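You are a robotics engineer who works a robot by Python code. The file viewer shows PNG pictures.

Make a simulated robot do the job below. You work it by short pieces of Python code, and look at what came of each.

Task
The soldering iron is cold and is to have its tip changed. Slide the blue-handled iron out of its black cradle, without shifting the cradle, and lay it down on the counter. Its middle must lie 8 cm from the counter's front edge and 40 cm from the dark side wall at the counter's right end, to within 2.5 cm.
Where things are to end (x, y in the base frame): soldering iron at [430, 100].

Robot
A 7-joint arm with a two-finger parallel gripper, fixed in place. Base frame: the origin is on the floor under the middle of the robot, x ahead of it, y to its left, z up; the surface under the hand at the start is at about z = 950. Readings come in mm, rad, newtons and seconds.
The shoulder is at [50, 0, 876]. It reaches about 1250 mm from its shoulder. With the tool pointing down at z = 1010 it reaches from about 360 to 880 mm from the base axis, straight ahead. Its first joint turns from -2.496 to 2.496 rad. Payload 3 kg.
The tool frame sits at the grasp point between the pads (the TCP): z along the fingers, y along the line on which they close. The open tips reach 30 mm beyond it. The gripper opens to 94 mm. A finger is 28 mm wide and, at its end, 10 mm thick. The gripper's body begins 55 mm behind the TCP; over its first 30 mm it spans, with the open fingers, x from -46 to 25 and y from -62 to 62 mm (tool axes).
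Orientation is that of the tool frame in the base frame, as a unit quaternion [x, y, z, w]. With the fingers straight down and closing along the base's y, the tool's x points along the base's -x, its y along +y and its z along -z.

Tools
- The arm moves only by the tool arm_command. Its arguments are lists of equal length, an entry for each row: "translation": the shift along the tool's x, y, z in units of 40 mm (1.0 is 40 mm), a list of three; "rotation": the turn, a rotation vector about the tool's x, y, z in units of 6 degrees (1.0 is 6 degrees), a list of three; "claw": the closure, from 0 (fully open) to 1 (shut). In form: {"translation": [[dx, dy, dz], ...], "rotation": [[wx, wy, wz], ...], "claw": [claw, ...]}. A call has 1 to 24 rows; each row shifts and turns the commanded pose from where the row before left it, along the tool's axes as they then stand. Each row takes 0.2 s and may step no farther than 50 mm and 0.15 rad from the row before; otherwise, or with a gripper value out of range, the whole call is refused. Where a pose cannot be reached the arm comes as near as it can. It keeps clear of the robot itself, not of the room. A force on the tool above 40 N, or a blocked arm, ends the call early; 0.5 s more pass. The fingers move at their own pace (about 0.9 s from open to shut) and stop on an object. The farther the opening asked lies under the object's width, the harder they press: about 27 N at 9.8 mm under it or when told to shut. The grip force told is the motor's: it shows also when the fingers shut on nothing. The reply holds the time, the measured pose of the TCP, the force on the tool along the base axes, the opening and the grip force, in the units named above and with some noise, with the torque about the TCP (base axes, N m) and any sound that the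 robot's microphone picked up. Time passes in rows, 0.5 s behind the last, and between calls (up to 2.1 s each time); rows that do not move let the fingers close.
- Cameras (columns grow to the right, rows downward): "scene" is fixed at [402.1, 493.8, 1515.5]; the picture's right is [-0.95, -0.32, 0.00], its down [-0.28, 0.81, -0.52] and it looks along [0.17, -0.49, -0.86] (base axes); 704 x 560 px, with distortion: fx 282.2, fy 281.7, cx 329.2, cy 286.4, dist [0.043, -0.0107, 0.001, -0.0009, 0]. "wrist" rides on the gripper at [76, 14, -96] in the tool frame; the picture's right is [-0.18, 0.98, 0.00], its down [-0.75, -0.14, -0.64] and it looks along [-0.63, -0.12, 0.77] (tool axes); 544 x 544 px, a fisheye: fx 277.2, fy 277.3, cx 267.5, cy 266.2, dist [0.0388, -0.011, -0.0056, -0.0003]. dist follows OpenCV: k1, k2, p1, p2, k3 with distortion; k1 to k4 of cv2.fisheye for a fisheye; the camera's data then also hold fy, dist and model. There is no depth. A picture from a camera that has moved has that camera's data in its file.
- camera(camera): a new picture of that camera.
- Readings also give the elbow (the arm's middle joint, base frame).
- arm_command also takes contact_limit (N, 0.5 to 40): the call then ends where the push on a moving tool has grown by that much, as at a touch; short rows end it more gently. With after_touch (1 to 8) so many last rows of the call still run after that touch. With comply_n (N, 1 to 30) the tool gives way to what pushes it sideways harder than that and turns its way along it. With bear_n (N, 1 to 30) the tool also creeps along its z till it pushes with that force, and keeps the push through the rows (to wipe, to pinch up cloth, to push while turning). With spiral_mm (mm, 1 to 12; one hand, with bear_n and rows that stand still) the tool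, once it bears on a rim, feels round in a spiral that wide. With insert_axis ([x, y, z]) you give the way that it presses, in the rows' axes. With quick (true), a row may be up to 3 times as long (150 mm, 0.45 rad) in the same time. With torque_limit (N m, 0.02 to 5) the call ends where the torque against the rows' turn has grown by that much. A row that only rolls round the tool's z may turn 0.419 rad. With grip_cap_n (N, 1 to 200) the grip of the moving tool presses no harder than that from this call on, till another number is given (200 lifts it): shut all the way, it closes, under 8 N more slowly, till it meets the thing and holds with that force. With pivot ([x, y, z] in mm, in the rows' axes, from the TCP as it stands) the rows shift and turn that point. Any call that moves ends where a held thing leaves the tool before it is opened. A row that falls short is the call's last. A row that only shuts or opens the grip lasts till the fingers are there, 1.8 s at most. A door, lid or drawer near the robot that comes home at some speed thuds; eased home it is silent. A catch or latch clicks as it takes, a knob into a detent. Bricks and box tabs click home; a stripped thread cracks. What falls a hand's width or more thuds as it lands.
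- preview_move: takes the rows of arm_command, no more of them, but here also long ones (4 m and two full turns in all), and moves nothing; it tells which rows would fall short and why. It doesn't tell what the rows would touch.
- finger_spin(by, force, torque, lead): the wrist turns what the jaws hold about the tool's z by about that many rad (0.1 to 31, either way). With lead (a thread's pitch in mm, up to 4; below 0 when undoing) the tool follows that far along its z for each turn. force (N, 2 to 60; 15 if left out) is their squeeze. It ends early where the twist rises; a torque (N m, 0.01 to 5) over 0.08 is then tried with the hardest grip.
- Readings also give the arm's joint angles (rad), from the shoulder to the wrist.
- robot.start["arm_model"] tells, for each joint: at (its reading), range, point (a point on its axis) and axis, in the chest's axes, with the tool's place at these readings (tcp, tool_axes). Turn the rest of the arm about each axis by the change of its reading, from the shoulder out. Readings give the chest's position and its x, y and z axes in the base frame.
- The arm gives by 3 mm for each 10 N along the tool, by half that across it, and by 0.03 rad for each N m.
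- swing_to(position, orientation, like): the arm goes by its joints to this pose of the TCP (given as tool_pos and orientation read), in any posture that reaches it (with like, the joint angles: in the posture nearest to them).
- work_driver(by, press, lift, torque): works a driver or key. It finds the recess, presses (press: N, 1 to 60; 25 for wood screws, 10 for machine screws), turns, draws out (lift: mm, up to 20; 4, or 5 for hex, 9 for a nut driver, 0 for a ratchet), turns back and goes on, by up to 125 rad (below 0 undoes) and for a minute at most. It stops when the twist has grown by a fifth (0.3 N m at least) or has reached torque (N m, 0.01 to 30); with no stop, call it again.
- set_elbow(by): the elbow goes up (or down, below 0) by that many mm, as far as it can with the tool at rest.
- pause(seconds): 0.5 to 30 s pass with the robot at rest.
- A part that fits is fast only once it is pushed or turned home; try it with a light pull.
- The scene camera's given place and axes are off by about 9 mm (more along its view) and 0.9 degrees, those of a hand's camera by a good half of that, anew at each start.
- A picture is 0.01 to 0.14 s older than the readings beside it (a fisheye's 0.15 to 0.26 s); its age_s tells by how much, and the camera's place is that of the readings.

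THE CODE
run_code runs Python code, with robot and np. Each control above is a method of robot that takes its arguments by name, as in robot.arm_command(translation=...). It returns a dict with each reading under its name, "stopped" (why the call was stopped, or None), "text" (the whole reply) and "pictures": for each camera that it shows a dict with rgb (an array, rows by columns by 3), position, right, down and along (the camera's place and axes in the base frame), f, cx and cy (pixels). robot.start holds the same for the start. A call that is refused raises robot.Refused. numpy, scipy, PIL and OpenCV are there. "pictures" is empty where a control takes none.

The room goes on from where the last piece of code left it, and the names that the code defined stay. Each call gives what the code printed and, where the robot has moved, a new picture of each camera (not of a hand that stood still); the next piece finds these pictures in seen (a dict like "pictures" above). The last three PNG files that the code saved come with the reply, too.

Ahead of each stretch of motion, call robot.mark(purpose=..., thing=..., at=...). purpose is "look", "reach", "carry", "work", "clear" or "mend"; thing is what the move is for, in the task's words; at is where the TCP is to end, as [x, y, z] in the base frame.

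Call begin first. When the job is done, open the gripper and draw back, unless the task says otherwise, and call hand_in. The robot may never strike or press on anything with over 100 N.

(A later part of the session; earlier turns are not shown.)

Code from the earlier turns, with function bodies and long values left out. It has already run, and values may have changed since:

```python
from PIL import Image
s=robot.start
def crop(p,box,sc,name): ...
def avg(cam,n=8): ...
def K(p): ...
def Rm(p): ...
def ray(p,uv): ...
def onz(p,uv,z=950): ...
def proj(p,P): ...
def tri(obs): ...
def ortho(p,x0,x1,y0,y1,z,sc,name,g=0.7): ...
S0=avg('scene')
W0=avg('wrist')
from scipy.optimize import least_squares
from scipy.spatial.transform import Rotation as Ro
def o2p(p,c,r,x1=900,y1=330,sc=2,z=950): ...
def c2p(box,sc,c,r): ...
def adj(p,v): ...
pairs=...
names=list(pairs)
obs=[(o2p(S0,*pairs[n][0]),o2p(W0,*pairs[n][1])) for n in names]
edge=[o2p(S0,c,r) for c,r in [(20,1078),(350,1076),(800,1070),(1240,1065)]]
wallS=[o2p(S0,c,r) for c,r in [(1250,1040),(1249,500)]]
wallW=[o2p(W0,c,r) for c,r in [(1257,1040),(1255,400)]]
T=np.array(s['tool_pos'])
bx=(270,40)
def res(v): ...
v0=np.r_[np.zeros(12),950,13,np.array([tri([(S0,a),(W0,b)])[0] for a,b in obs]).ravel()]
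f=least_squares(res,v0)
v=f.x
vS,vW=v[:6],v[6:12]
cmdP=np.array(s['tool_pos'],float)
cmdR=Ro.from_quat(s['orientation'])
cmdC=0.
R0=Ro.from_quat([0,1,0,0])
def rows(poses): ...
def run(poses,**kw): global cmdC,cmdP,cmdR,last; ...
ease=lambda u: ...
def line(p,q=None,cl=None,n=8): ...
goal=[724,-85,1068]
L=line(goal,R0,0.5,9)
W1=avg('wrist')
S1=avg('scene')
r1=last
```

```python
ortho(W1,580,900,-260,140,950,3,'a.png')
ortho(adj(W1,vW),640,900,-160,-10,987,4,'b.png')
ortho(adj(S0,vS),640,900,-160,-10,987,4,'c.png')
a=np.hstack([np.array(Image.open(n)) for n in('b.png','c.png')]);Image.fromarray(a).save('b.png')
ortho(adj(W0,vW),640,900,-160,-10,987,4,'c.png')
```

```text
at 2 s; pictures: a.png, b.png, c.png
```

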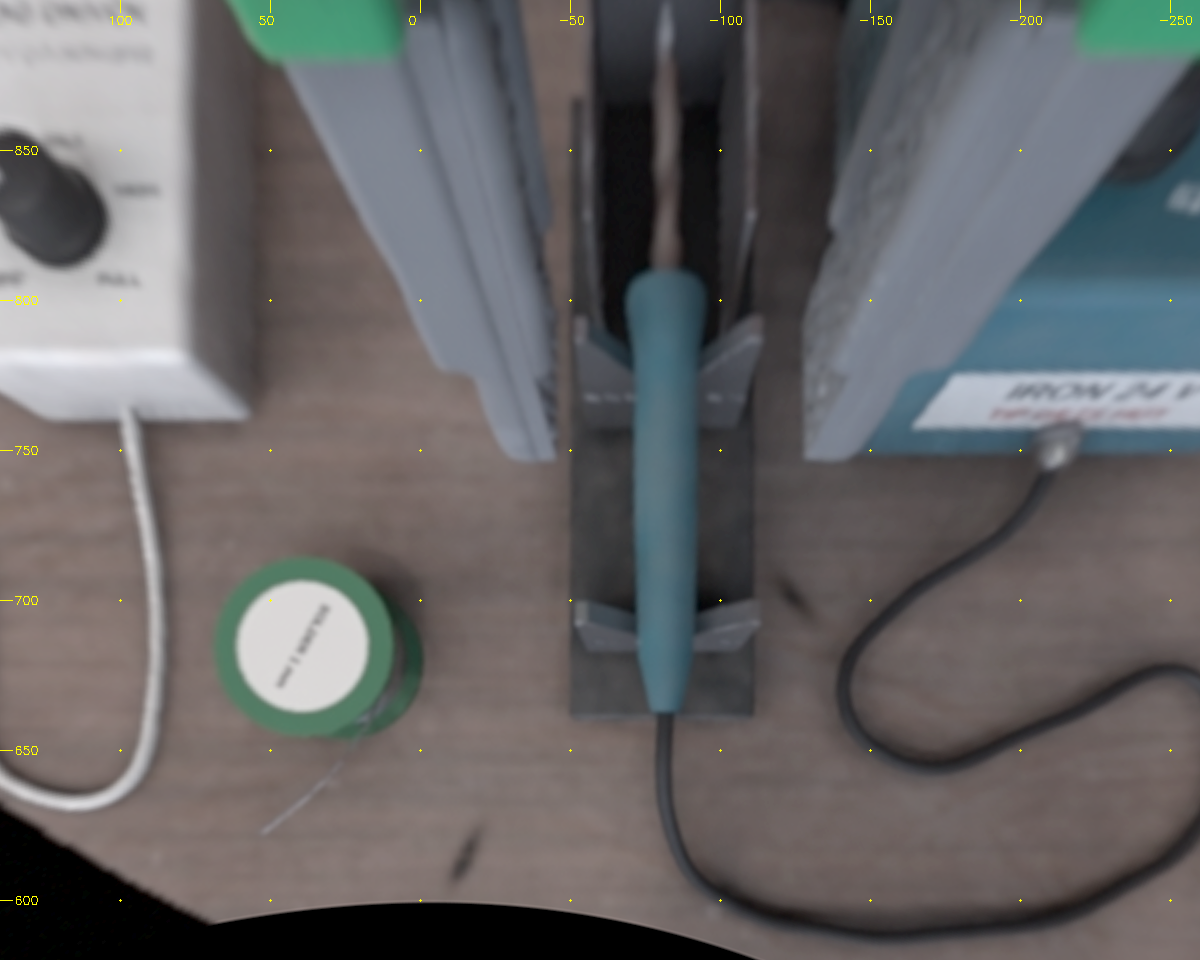

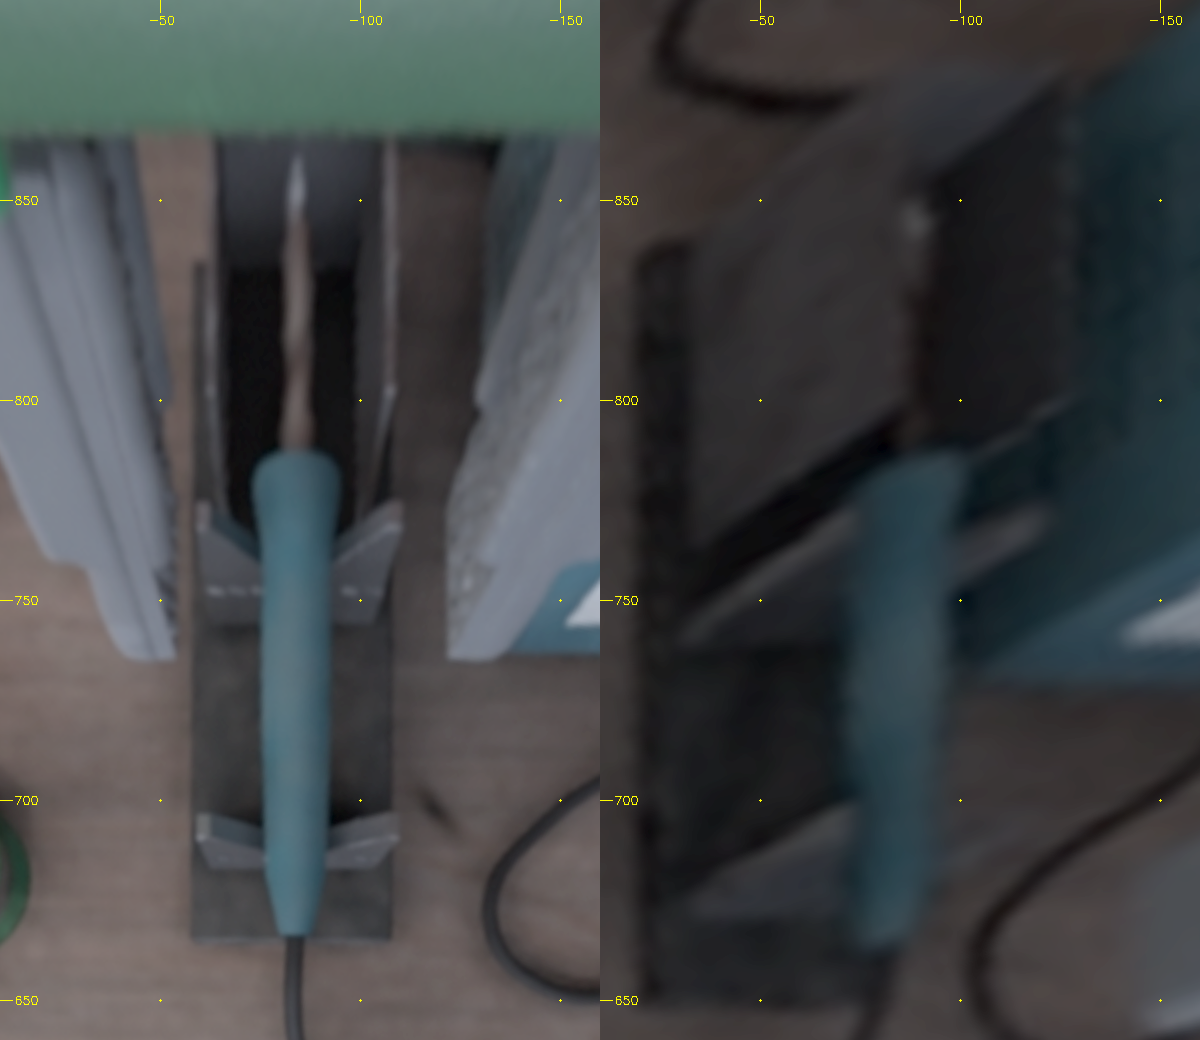

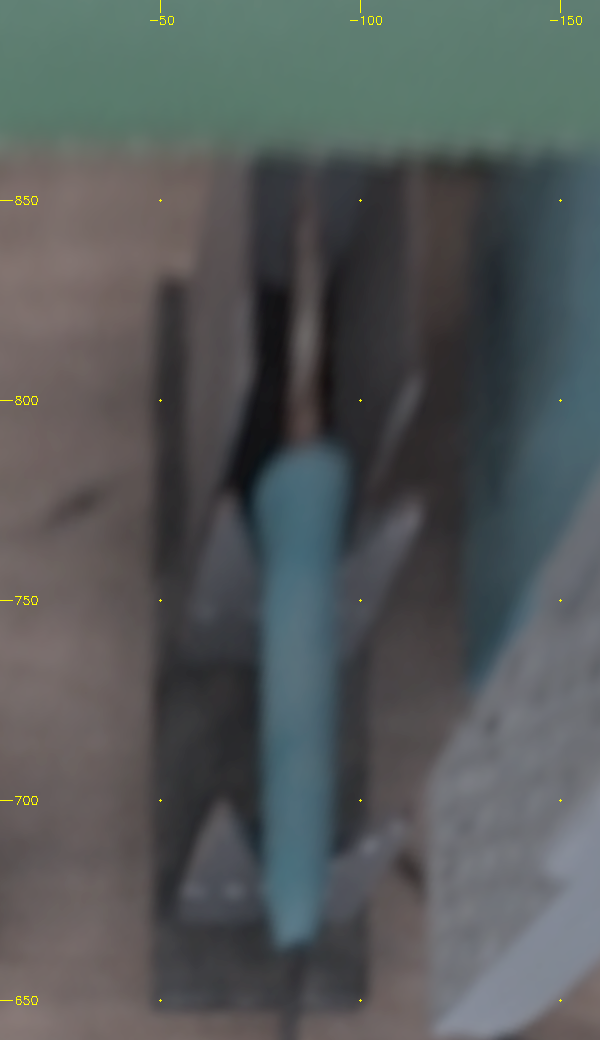

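```python
w1={'b1':(465,856),'spool':(302,646),'crc':(571,717),'boxt2':(184,350)}
o1={n:o2p(W1,*uv,x1=900,y1=140,sc=3) for n,uv in w1.items()}
T1=np.array(r1['tool_pos'])
def res2(v):
    r=list(res(v));W=adj(W1,v[6:12]);S=adj(S0,v[:6]);P=v[14:].reshape(-1,3);hw=v[13]
    for n,uv in o1.items(): r+=list((proj(W,P[names.index(n)])[0]-uv)/.9)
    for X,uv in [((-hw,23.5,-30),(556,460)),((-hw,-23.5,-30),(806,460))]:
        r+=list((proj(W,T1+X)[0]-o2p(W1,*uv,x1=900,y1=140,sc=3))/2.)
    for X,uv in [((hw,33.5,-30),(447,596)),((-hw,33.5,-30),(525,611)),((-hw,-23.5,-30),(598,497))]:
        r+=list((proj(S,T1+X)[0]-c2p((210,100),8,*uv))/1.)
    return np.array(r)
f2=least_squares(res2,v);v2=f2.x;print(v2[:14],f2.fun[-18:])
for n,X in zip(names,v2[14:].reshape(-1,3)):print(n,X)
A0,A1,AS=adj(W0,v2[6:12]),adj(W1,v2[6:12]),adj(S0,v2[:6])
from scipy.ndimage import map_coordinates
def mid(p,x,z=987):
    ys=np.arange(-105,-62,.25);out=0
    for dx in(-2,0,2):
        uv=proj(p,np.c_[np.full(len(ys),x+dx),ys,np.full(len(ys),z)])
        g=lambda k:map_coordinates(p['f32'][...,k],uv[:,::-1].T,order=1)
        out=out+(g(1)+g(2))/2-g(0)
    m=out>(out.max()+np.percentile(out,15))/2
    return ys[m].min(),ys[m].max()
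for x in range(675,785,10):
    Ms=[];e=[]
    for p in(A0,A1,AS):
        a,b=mid(p,x);e+=[a,b];o=p['position'][1:];d=np.array([(a+b)/2,987])-o;n=np.array([d[1],-d[0]])/np.linalg.norm(d);Ms.append(np.r_[n,n@o])
    Ms=np.array(Ms);print(x,np.linalg.lstsq(Ms[:,:2],Ms[:,2],rcond=None)[0],np.array(e))
B0,B1,BS=adj(W0,vW),adj(W1,vW),adj(S0,vS)
q=lambda p,c,r:o2p(p,c,r,900,-10,4,987)
for n,a,b in [('rest1L',(221,800),(203,816)),('rest1R',(406,818),(394,816)),('rest2L',(232,490),(203,503)),('rest2R',(420,498),(398,503)),('guardR',(418,378),(392,388))]:
    print(n,tri([(A0,q(B0,*a)),(A1,q(B1,*b))]))
print('tip bright',tri([(AS,q(BS,315,215)),(A1,q(B1,297,195))]))
for z in(987,992,996):print(onz(A1,q(B1,297,156),z))
```

```text
[ 11.65  -2.12  14.55   0.14   0.52   0.08  -4.02   3.5    5.69  -0.29   0.31  -0.09 949.26  13.41] [-0.17 -0.28  0.03 -0.09 -0.56 -0.33 -0.69 -0.3  -1.41  0.61  0.08  0.23  0.29 -0.49  0.36 -0.01  0.19  0.66]
b1 [621.02 -20.15 948.85]
b2 [809.67 -33.1  949.29]
pen [ 402.11 -219.13  952.35]
led1 [ 506.69 -234.37  952.36]
led2 [572.58  77.51 955.55]
spool [685.66  20.02 977.01]
crc [667.1  -55.54 950.93]
box [765.29 119.96 949.89]
boxt [769.16 119.5  980.09]
boxt2 [767.39  50.1  982.82]
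hb [668.1  -83.99 983.46]
hf [782.13 -83.52 991.48]
plug [666.96 300.01 954.1 ]
675 [-84.33 983.66] [-89.5  -76.75 -89.75 -78.75 -90.75 -70.75]
685 [-83.89 986.42] [-90.75 -76.25 -90.75 -77.25 -92.5  -74.25]
695 [-84.09 986.79] [-91.75 -75.75 -91.5  -77.   -93.   -75.  ]
705 [-84.35 985.44] [-92.25 -75.5  -92.   -76.5  -93.   -72.25]
715 [-84.18 985.69] [-92.   -75.5  -92.   -76.25 -93.25 -72.25]
725 [-84.11 986.27] [-93.   -75.   -92.25 -75.75 -94.25 -72.25]
735 [-84.02 987.37] [-93.25 -74.75 -92.5  -75.75 -95.   -74.  ]
745 [-83.69 987.85] [-92.75 -74.75 -92.   -75.75 -95.5  -74.  ]
755 [-83.63 988.57] [-92.25 -75.5  -91.5  -76.25 -95.75 -75.25]
765 [-83.42 989.75] [-92.75 -75.25 -91.5  -76.   -97.   -76.25]
775 [-83.05 991.3 ] [-94.5  -73.25 -93.   -74.25 -99.25 -77.  ]
rest1L (array([693.6, -62.1, 997.6]), [np.float64(0.3), np.float64(0.3)])
rest1R (array([ 695.2, -109.2,  989.8]), [np.float64(0.7), np.float64(0.7)])
rest2L (array([ 762.8,  -62.3, 1003.9]), [np.float64(0.1), np.float64(0.1)])
rest2R (array([ 763.7, -107.2, 1001.9]), [np.float64(0.6), np.float64(0.6)])
guardR (array([ 785.5, -104.3, 1007.9]), [np.float64(0.0), np.float64(0.0)])
tip bright (array([844. , -83.5, 992.4]), [np.float64(1.1), np.float64(1.1)])
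[861.5  -83.86 987.  ]
[855.58 -83.65 992.  ]
[850.85 -83.49 996.  ]
at 2 s; pictures: none, as the robot has not moved
```

```python
goal=[728,-83.3,1010.5]
robot.mark(purpose='reach',thing='soldering iron',at=goal)
L=line(goal,R0,0.62,6)
L+=[(goal,R0,1.0)]*2
run(L,grip_cap_n=20)
W2=avg('wrist',4);r2=last
crop(W2,(130,30,410,350),3,'a.png')
```

```text
t: 5.2
tool_pos: [727.4, -83.5, 1010.5]
orientation: [0.001, 1.0, 0.0, 0.0]
force: [0.8, -0.2, 0.2]
mean force: [0.54, 0.49, 0.42]
ft_torque: [-0.01, -0.03, -0.03]
gripper_width: 16.1
gripper_force: 15.8
joint angles: [0.014, 0.23, 0.087, 0.284, -0.14, 0.435, -0.087]
elbow: [488.1, -63.4, 1374.9]
joints allow a turn about the tool's z of: [3.142, -2.967]
chest position: [-0.0, -1.2, 961.1]
chest axes: [[1.0, 0.0, -0.0001], [0.0, 1.0, 0.0], [0.0001, 0.0, 1.0]]
at 5 s; pictures: scene, wrist, a.png
```

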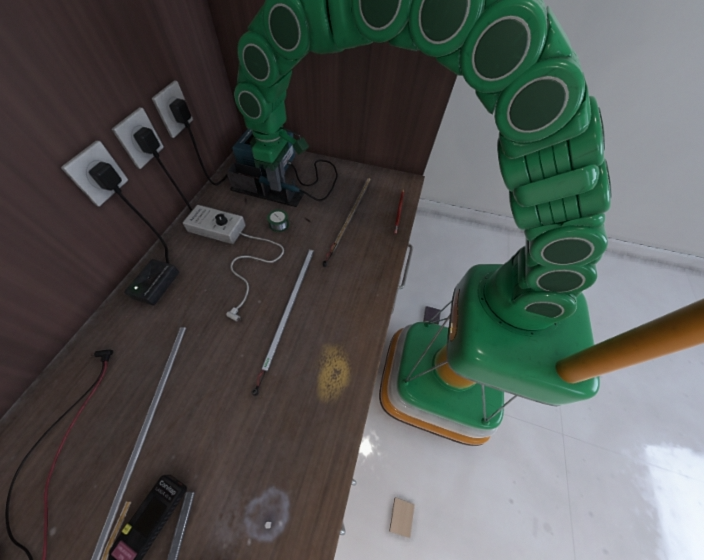

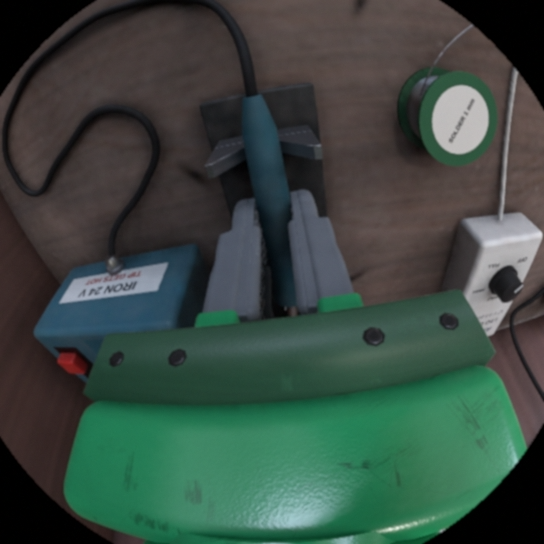

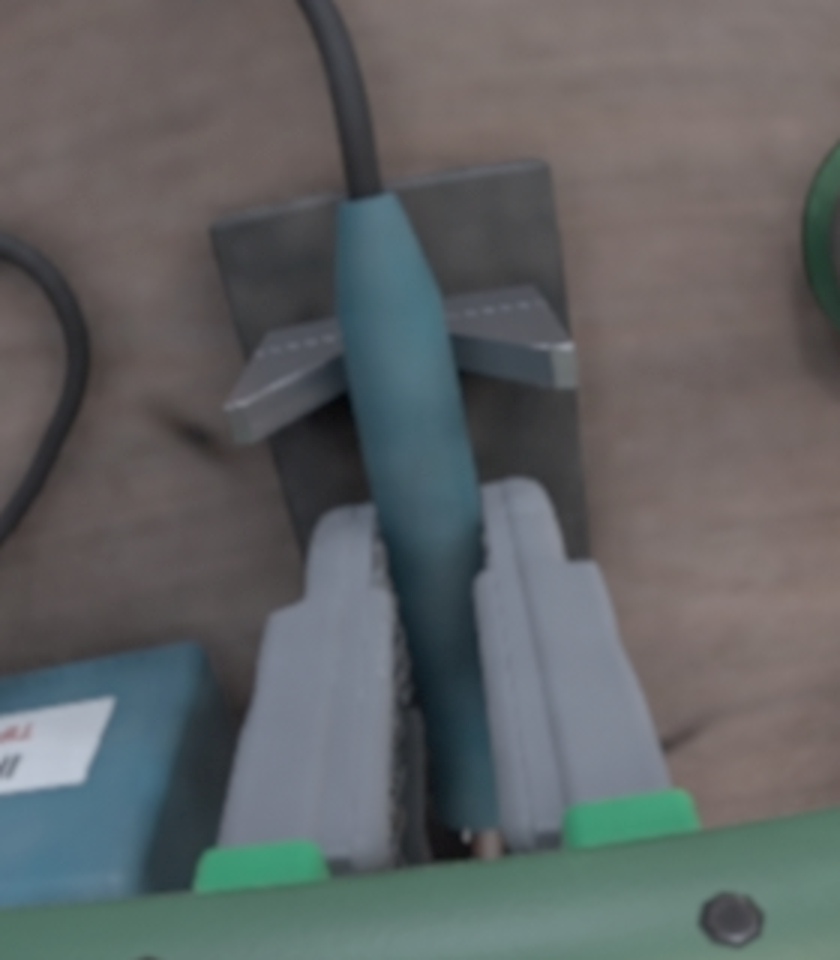

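```python
y=-83.3
pts=[[728,y,1014],[727,y,1019],[726,y,1024],[724,y,1029],[720,y,1033],[714,y,1036],[704,y,1037.5],[690,y,1038],[675,y,1038],[660,y,1039],[648,y,1041]]
robot.mark(purpose='carry',thing='soldering iron',at=pts[-1])
run([(p,R0,1.0) for p in pts],contact_limit=4)
W3=avg('wrist',4);S3=avg('scene');r3=last
crop(W3,(130,30,410,350),3,'a.png');crop(S3,(215,100,365,240),7,'b.png')
```

```text
t: 9.7
tool_pos: [648.7, -84.3, 1040.7]
orientation: [0.0, 1.0, 0.0, 0.0]
force: [-0.5, -0.1, -1.1]
ft_torque: [-0.01, 0.01, 0.01]
gripper_width: 16.1
gripper_force: 16.3
joint angles: [0.049, 0.159, 0.082, 0.361, -0.157, 0.407, -0.07]
elbow: [415.6, -68.0, 1419.4]
joints allow a turn about the tool's z of: [3.316, -3.142]
chest position: [-0.0, -1.2, 961.1]
chest axes: [[1.0, 0.0, -0.0001], [0.0, 1.0, 0.0], [0.0001, 0.0, 1.0]]
at 10 s; pictures: scene, wrist, a.png, b.png
```

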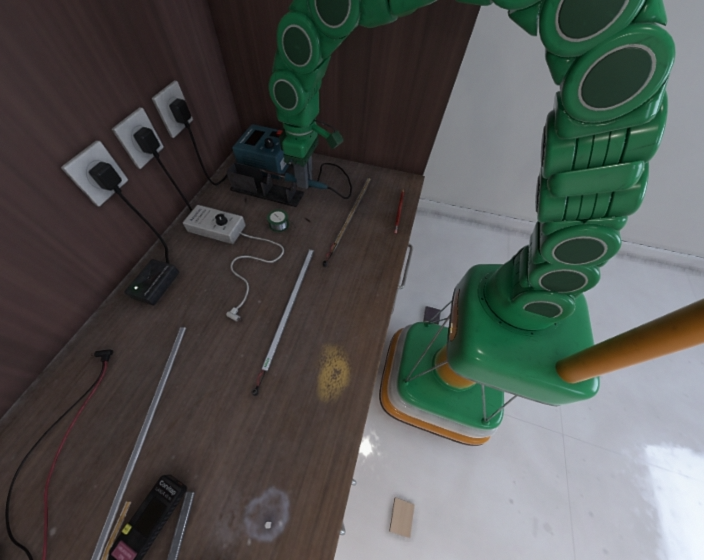

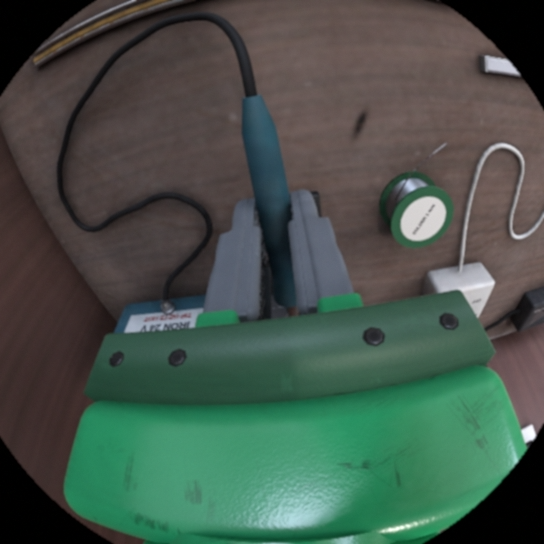

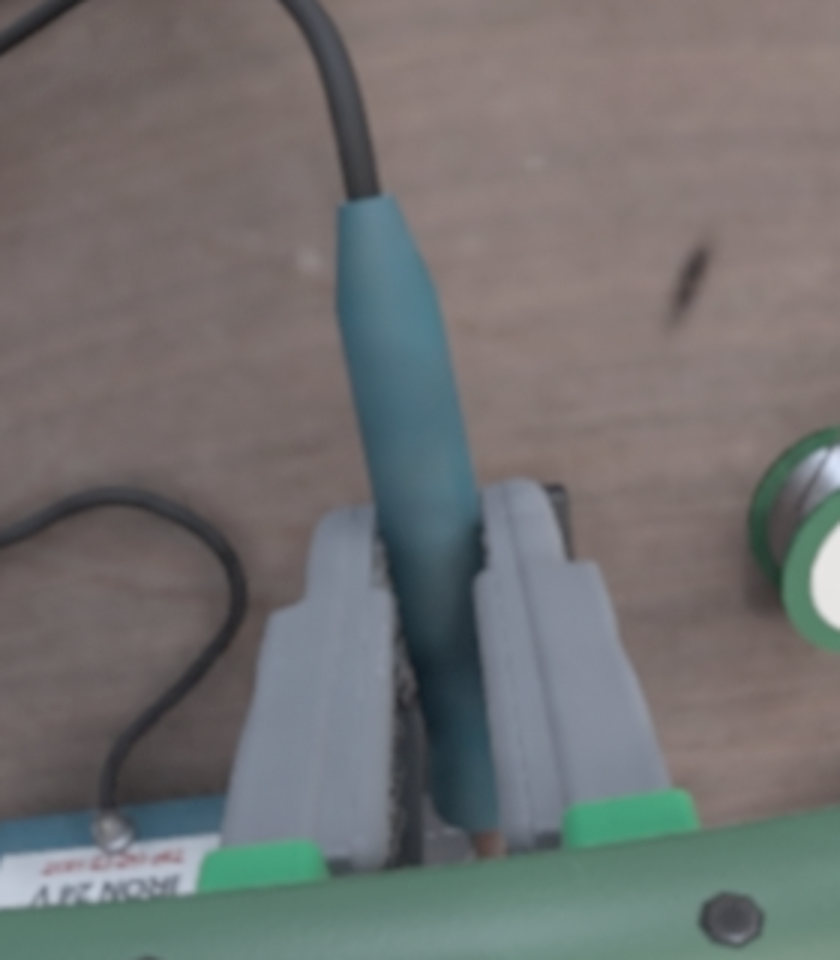

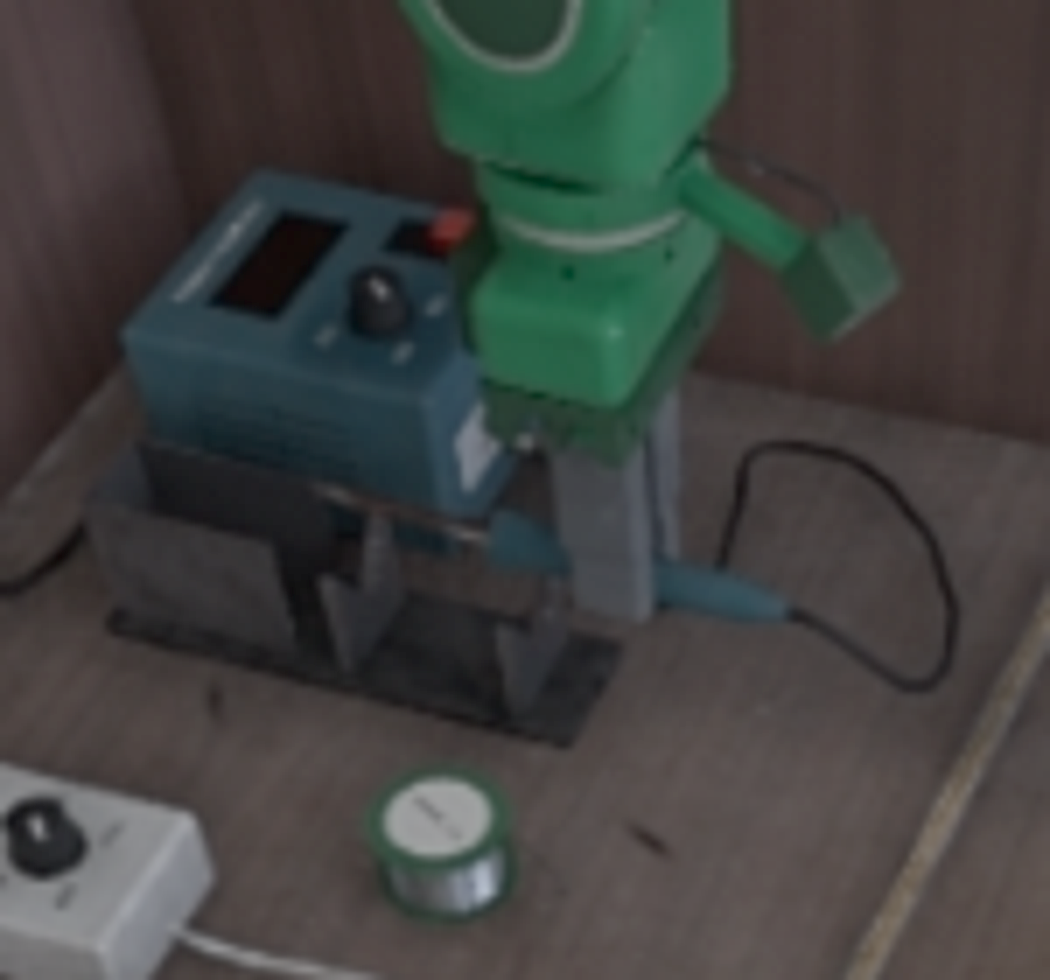

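```python
def ony(p,uv,y):
    d=ray(p,uv);o=p['position'];return o+d*(y-o[1])/d[1]
print([ony(AS,c2p((215,100),7,*uv),-84.3) for uv in[(308,486),(790,610)]])
R90=Ro.from_euler('z',90,degrees=True)*R0
goal=np.array([430,70,1000.])
C=[cmdP.copy(),np.array([610,-80,1140.]),np.array([430,70,1190.]),goal]
n=18;L=[]
for i in range(1,n+1):
    u=ease(i/n);p=(1-u)**3*C[0]+3*u*(1-u)**2*C[1]+3*u*u*(1-u)*C[2]+u**3*C[3]
    a=90*ease(np.clip((i-1)/(n-2),0,1))
    L.append((p,Ro.from_euler('z',a,degrees=True)*R0,1.0))
rw=rows(L);print(np.linalg.norm(rw['translation'],axis=1)*40,np.linalg.norm(rw['rotation'],axis=1)*6)
pv=robot.preview_move(**rw)['text'];print(pv)
if 'every row' in pv:
    robot.mark(purpose='carry',thing='soldering iron',at=goal.tolist())
    run(L)
    W4=avg('wrist',4);S4=avg('scene');r4=last
    crop(S4,(215,110,445,330),5,'b.png')
```

```text
[array([ 777.8 ,  -84.3 , 1019.68]), array([ 585.18,  -84.3 , 1015.21])]
[ 2.84  8.13 12.94 17.47 21.79 25.73 28.89 30.87 31.42 30.67 29.12 27.48 26.26 25.23 23.46 19.85 13.7   5.03] [0.   1.01 2.86 4.44 5.76 6.81 7.6  8.13 8.39 8.39 8.13 7.6  6.81 5.76 4.44 2.86 1.01 0.  ]
every row is in reach
t: 13.7
tool_pos: [431.3, 69.6, 1000.6]
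orientation: [-0.707, 0.707, 0.003, 0.0]
force: [-0.2, -0.7, -1.0]
ft_torque: [-0.01, 0.01, 0.02]
gripper_width: 16.1
gripper_force: 16.0
joint angles: [-0.229, 0.01, 0.194, 0.574, -0.506, 0.293, -1.014]
elbow: [276.9, -32.6, 1441.2]
joints allow a turn about the tool's z of: [4.712, -2.443]
chest position: [-0.1, -1.2, 961.1]
chest axes: [[1.0, 0.0, 0.0], [0.0, 1.0, 0.0], [0.0, 0.0, 1.0]]
at 14 s; pictures: scene, wrist, b.png
```

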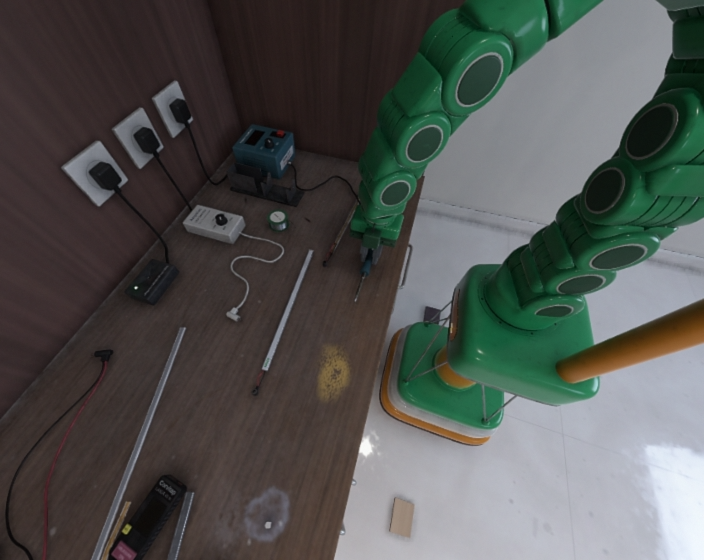

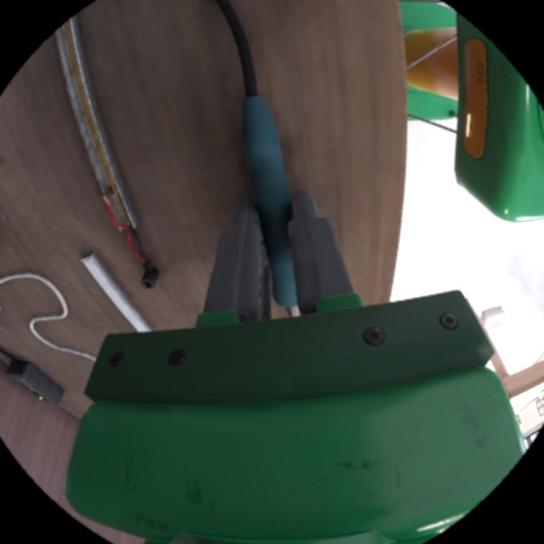

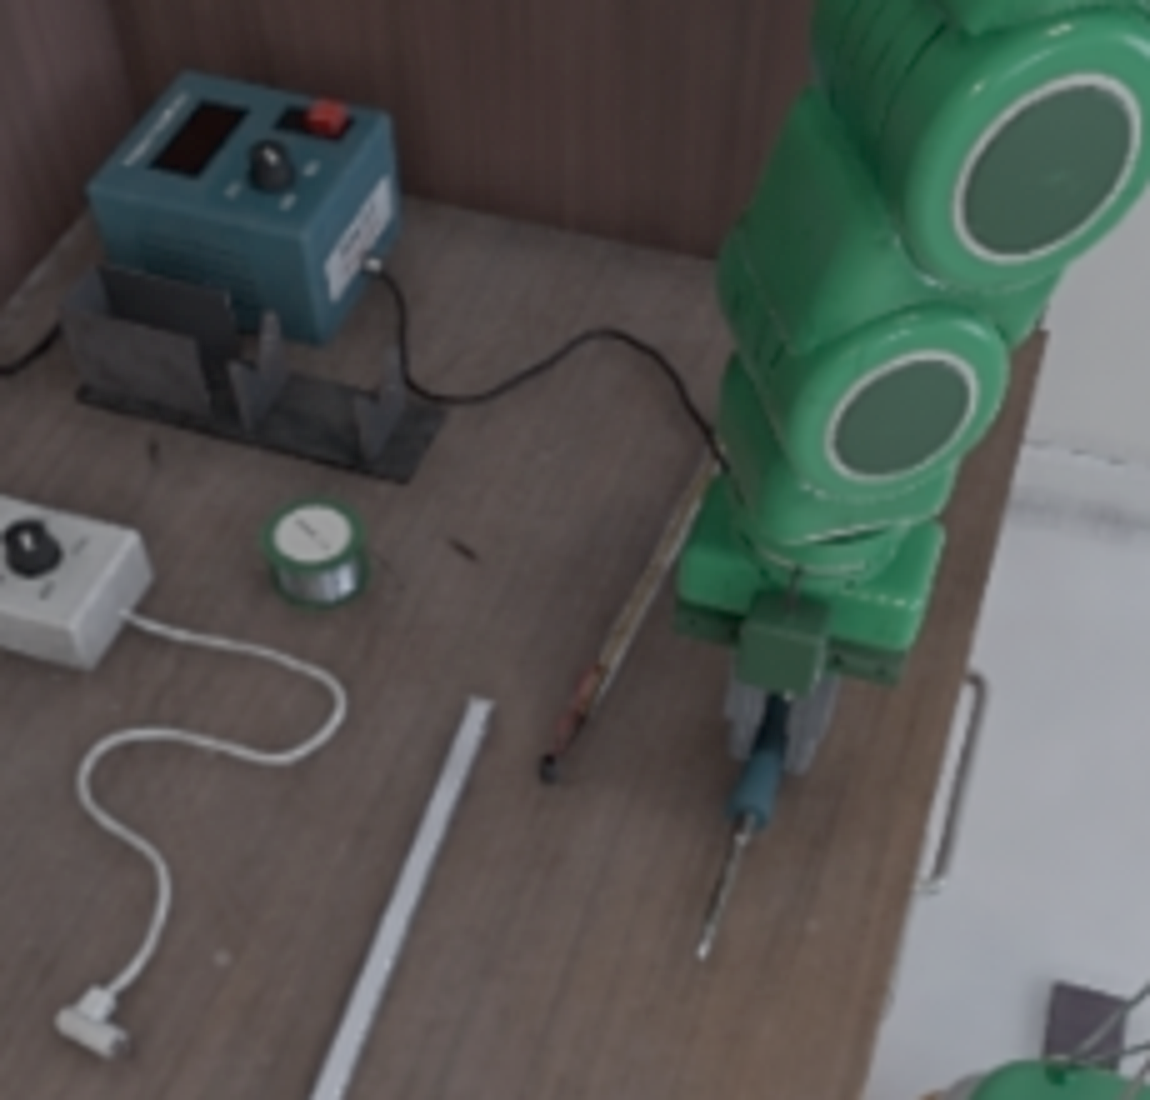

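```python
A4=adj(W4,v2[6:12])
print('edge',[onz(A4,uv,949.3) for uv in[(406,90),(404,200),(392,285)]])
print('tip',onz(AS,c2p((215,110),5,700,962),981),'rear',onz(A4,(253,97),974))
robot.mark(purpose='carry',thing='soldering iron',at=[430,68,982])
zs=[996,992,988.5,986,984.5,983.2,982,981,980,979,978]
run([([429.5,69 if z>994 else 68,z],R90,1.0) for z in zs],contact_limit=2.5)
W5=avg('wrist',4);crop(W5,(130,30,410,350),3,'a.png')
```

```text
edge [array([350.23,  14.77, 949.3 ]), array([349.06,  81.88, 949.3 ]), array([349.47, 156.46, 949.3 ])]
tip [429.12 198.09 981.  ] rear [428.32   8.61 974.  ]
t: 15.6
tool_pos: [428.1, 68.6, 984.5]
orientation: [-0.707, 0.708, 0.001, -0.001]
force: [0.0, 0.5, 0.8]
ft_torque: [-0.09, 0.02, -0.02]
gripper_width: 16.1
gripper_force: 16.2
joint angles: [-0.216, 0.017, 0.182, 0.585, -0.51, 0.271, -1.007]
elbow: [283.8, -25.9, 1431.9]
joints allow a turn about the tool's z of: [5.236, -2.443]
chest position: [-0.1, -1.2, 961.1]
chest axes: [[1.0, 0.0, 0.0], [0.0, 1.0, 0.0], [0.0, 0.0, 1.0]]
stopped in row 7: the force on the tool changed by as much as was asked; the commanded pose now lies on the row's line, as far along as the tool got
at 16 s; pictures: scene, wrist, a.png
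```

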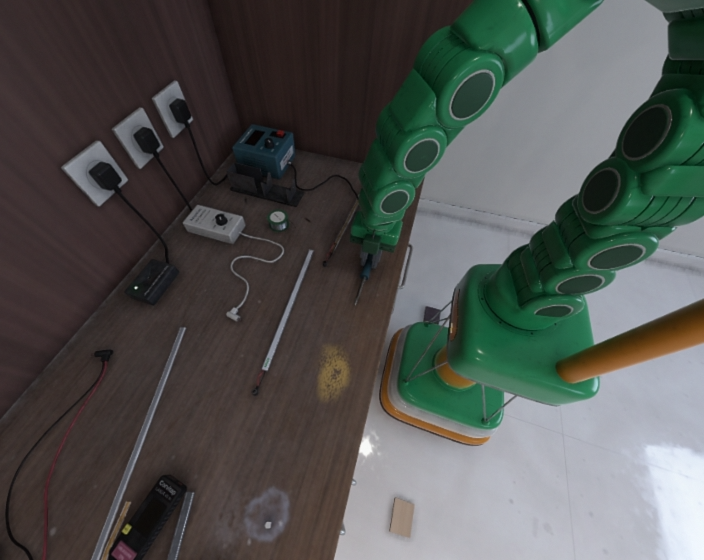

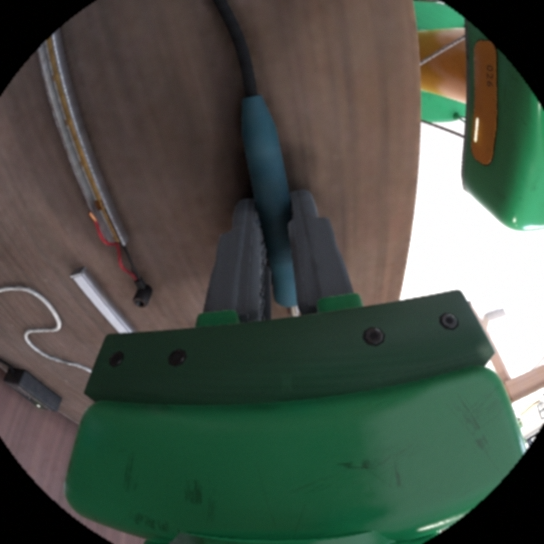

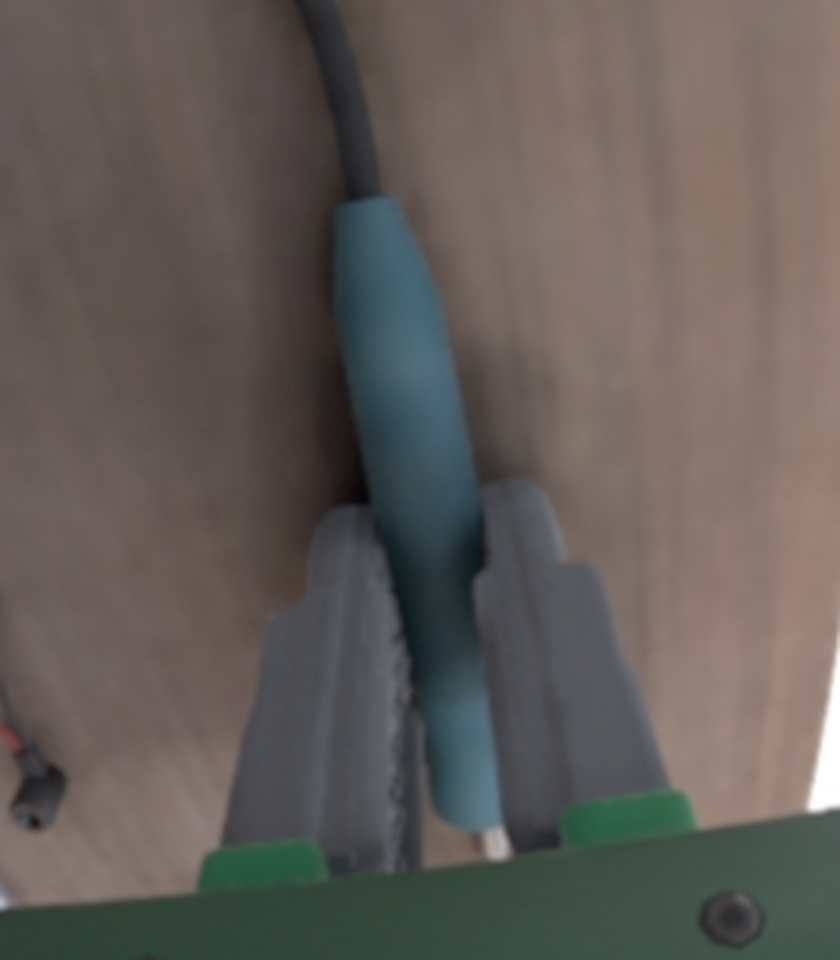

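```python
p0=cmdP.copy();q0=cmdR
goal=p0+[0,0,130]
robot.mark(purpose='clear',thing='soldering iron',at=goal.tolist())
L=[(p0,q0,c) for c in(0.78,0.62)]+[(p0+(goal-p0)*ease(i/7),q0,0.62*(1-i/7)) for i in range(1,8)]
run(L)
W6=avg('wrist',4);S6=avg('scene')
A6=adj(W6,v2[6:12]);AS6=adj(S6,v2[:6])
ortho(A6,320,620,-150,300,959,2.5,'a.png');ortho(AS6,320,950,-330,400,950,1.5,'b.png');ortho(AS,320,950,-330,400,950,1.5,'c.png')
```

```text
t: 18.3
tool_pos: [428.3, 65.6, 1113.8]
orientation: [-0.706, 0.708, 0.0, 0.0]
force: [-0.5, 1.0, 0.3]
ft_torque: [0.04, 0.01, -0.01]
gripper_width: 94.2
gripper_force: 0.0
joint angles: [-0.326, -0.033, 0.227, 0.508, -0.475, 0.421, -1.038]
elbow: [222.7, -53.9, 1485.1]
joints allow a turn about the tool's z of: [3.142, -2.269]
chest position: [-0.1, -1.2, 961.1]
chest axes: [[1.0, 0.0, 0.0], [0.0, 1.0, 0.0], [0.0, 0.0, 1.0]]
at 18 s; pictures: scene, wrist, a.png, b.png, c.png
```

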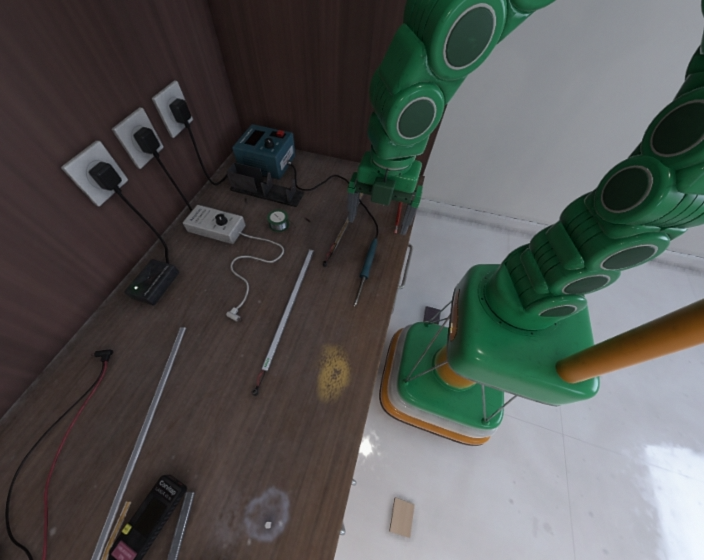

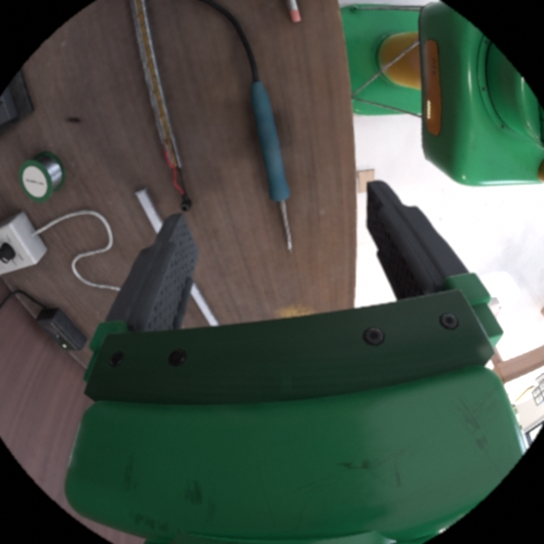

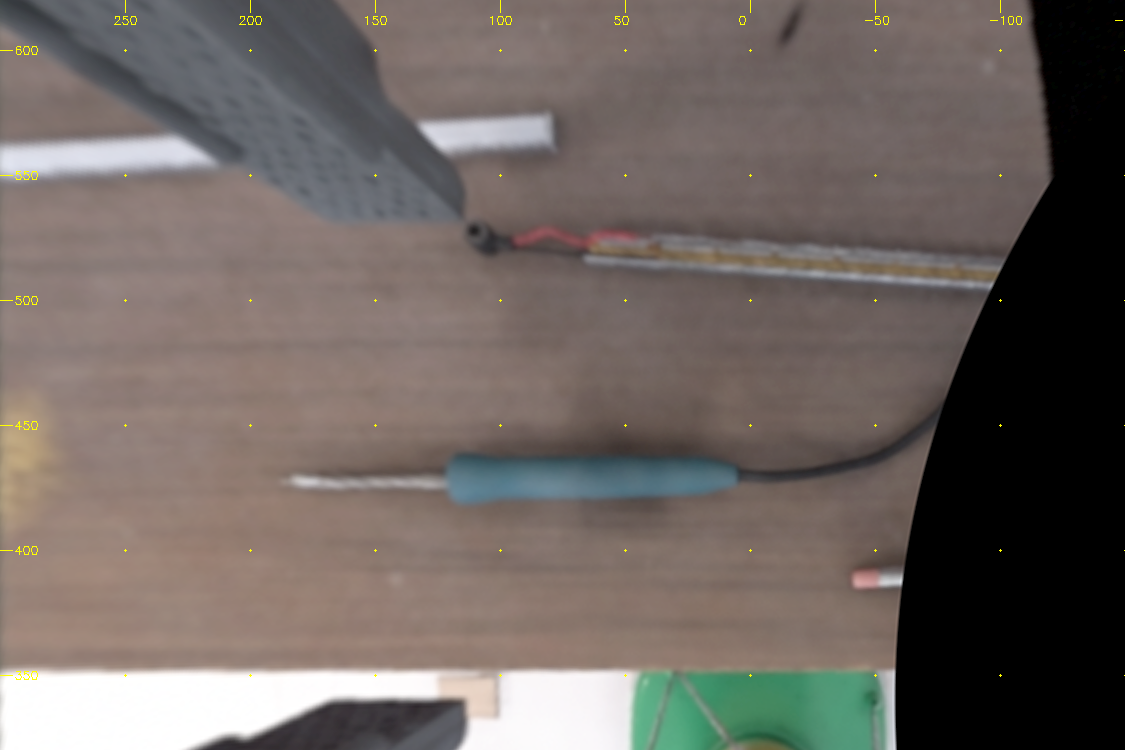

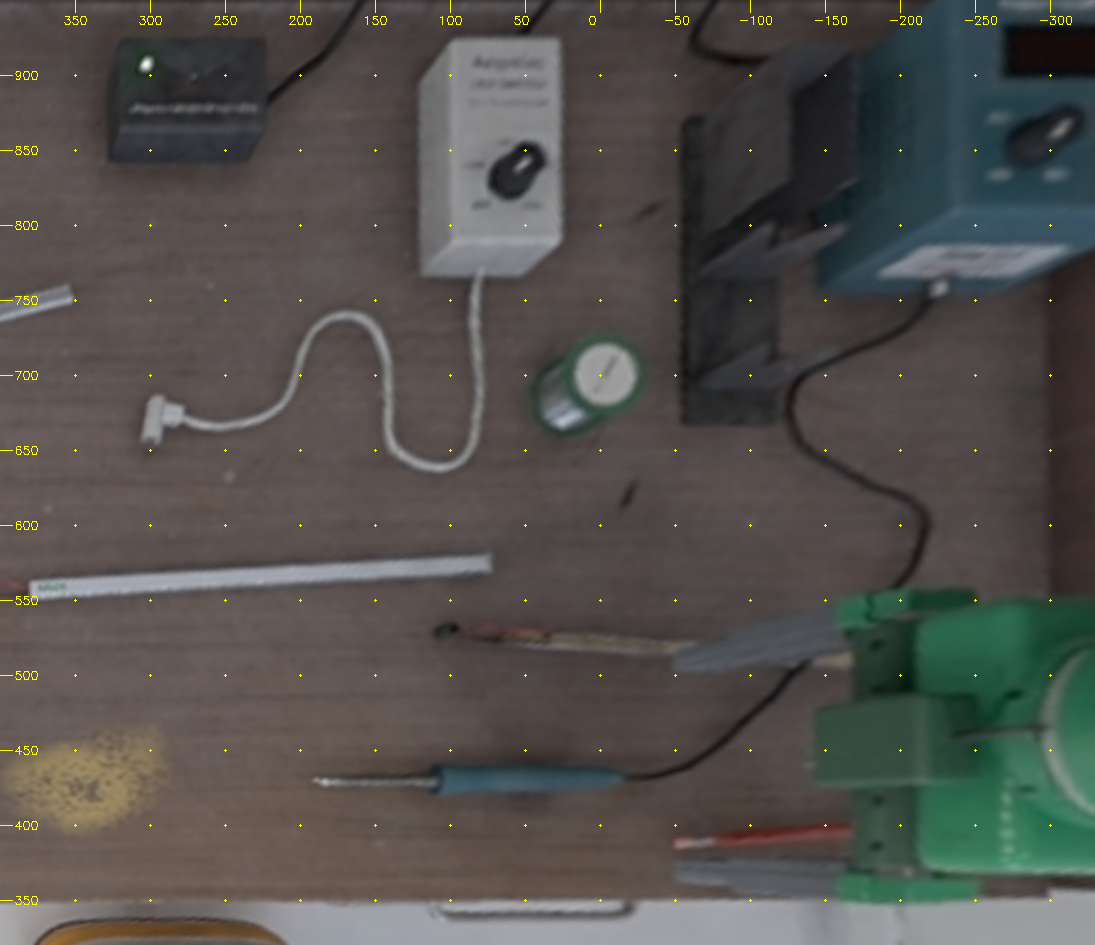

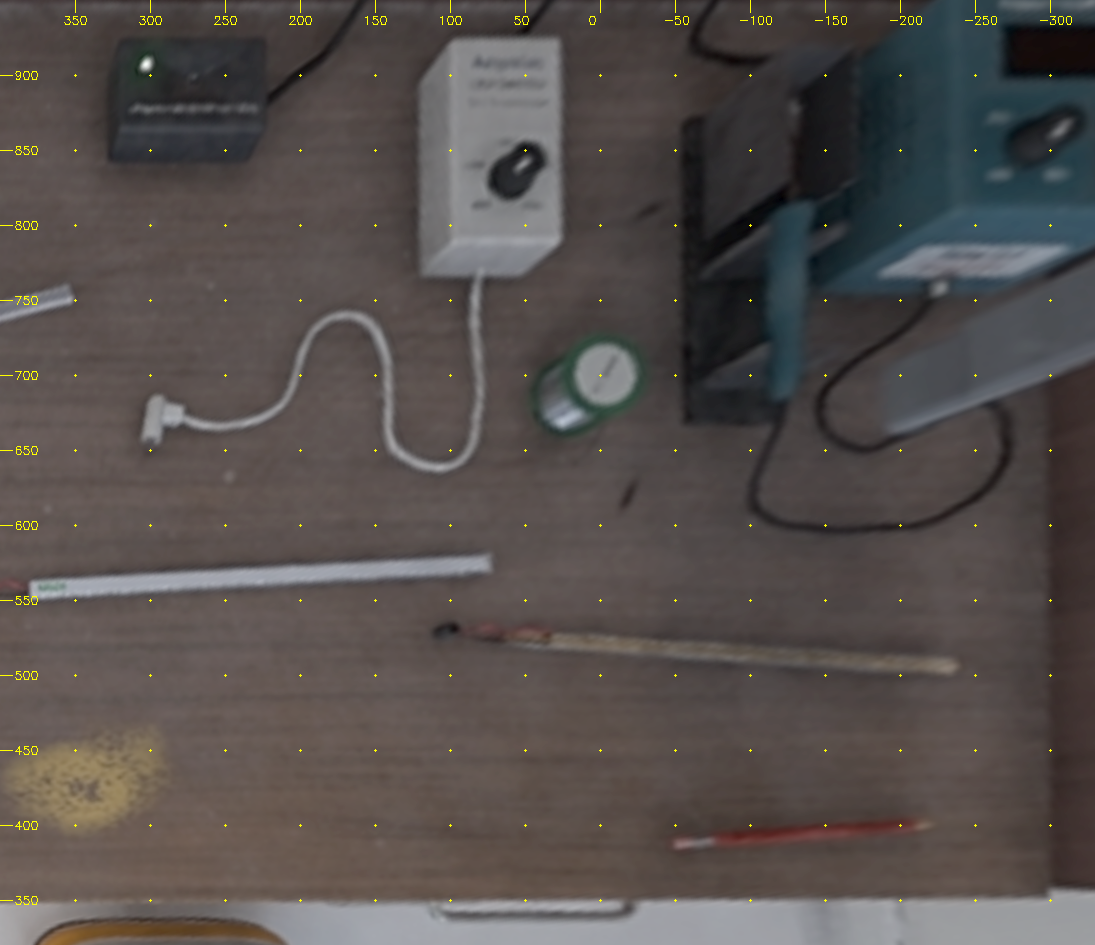

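Request:
hand_in()

```text
Handed in.
```

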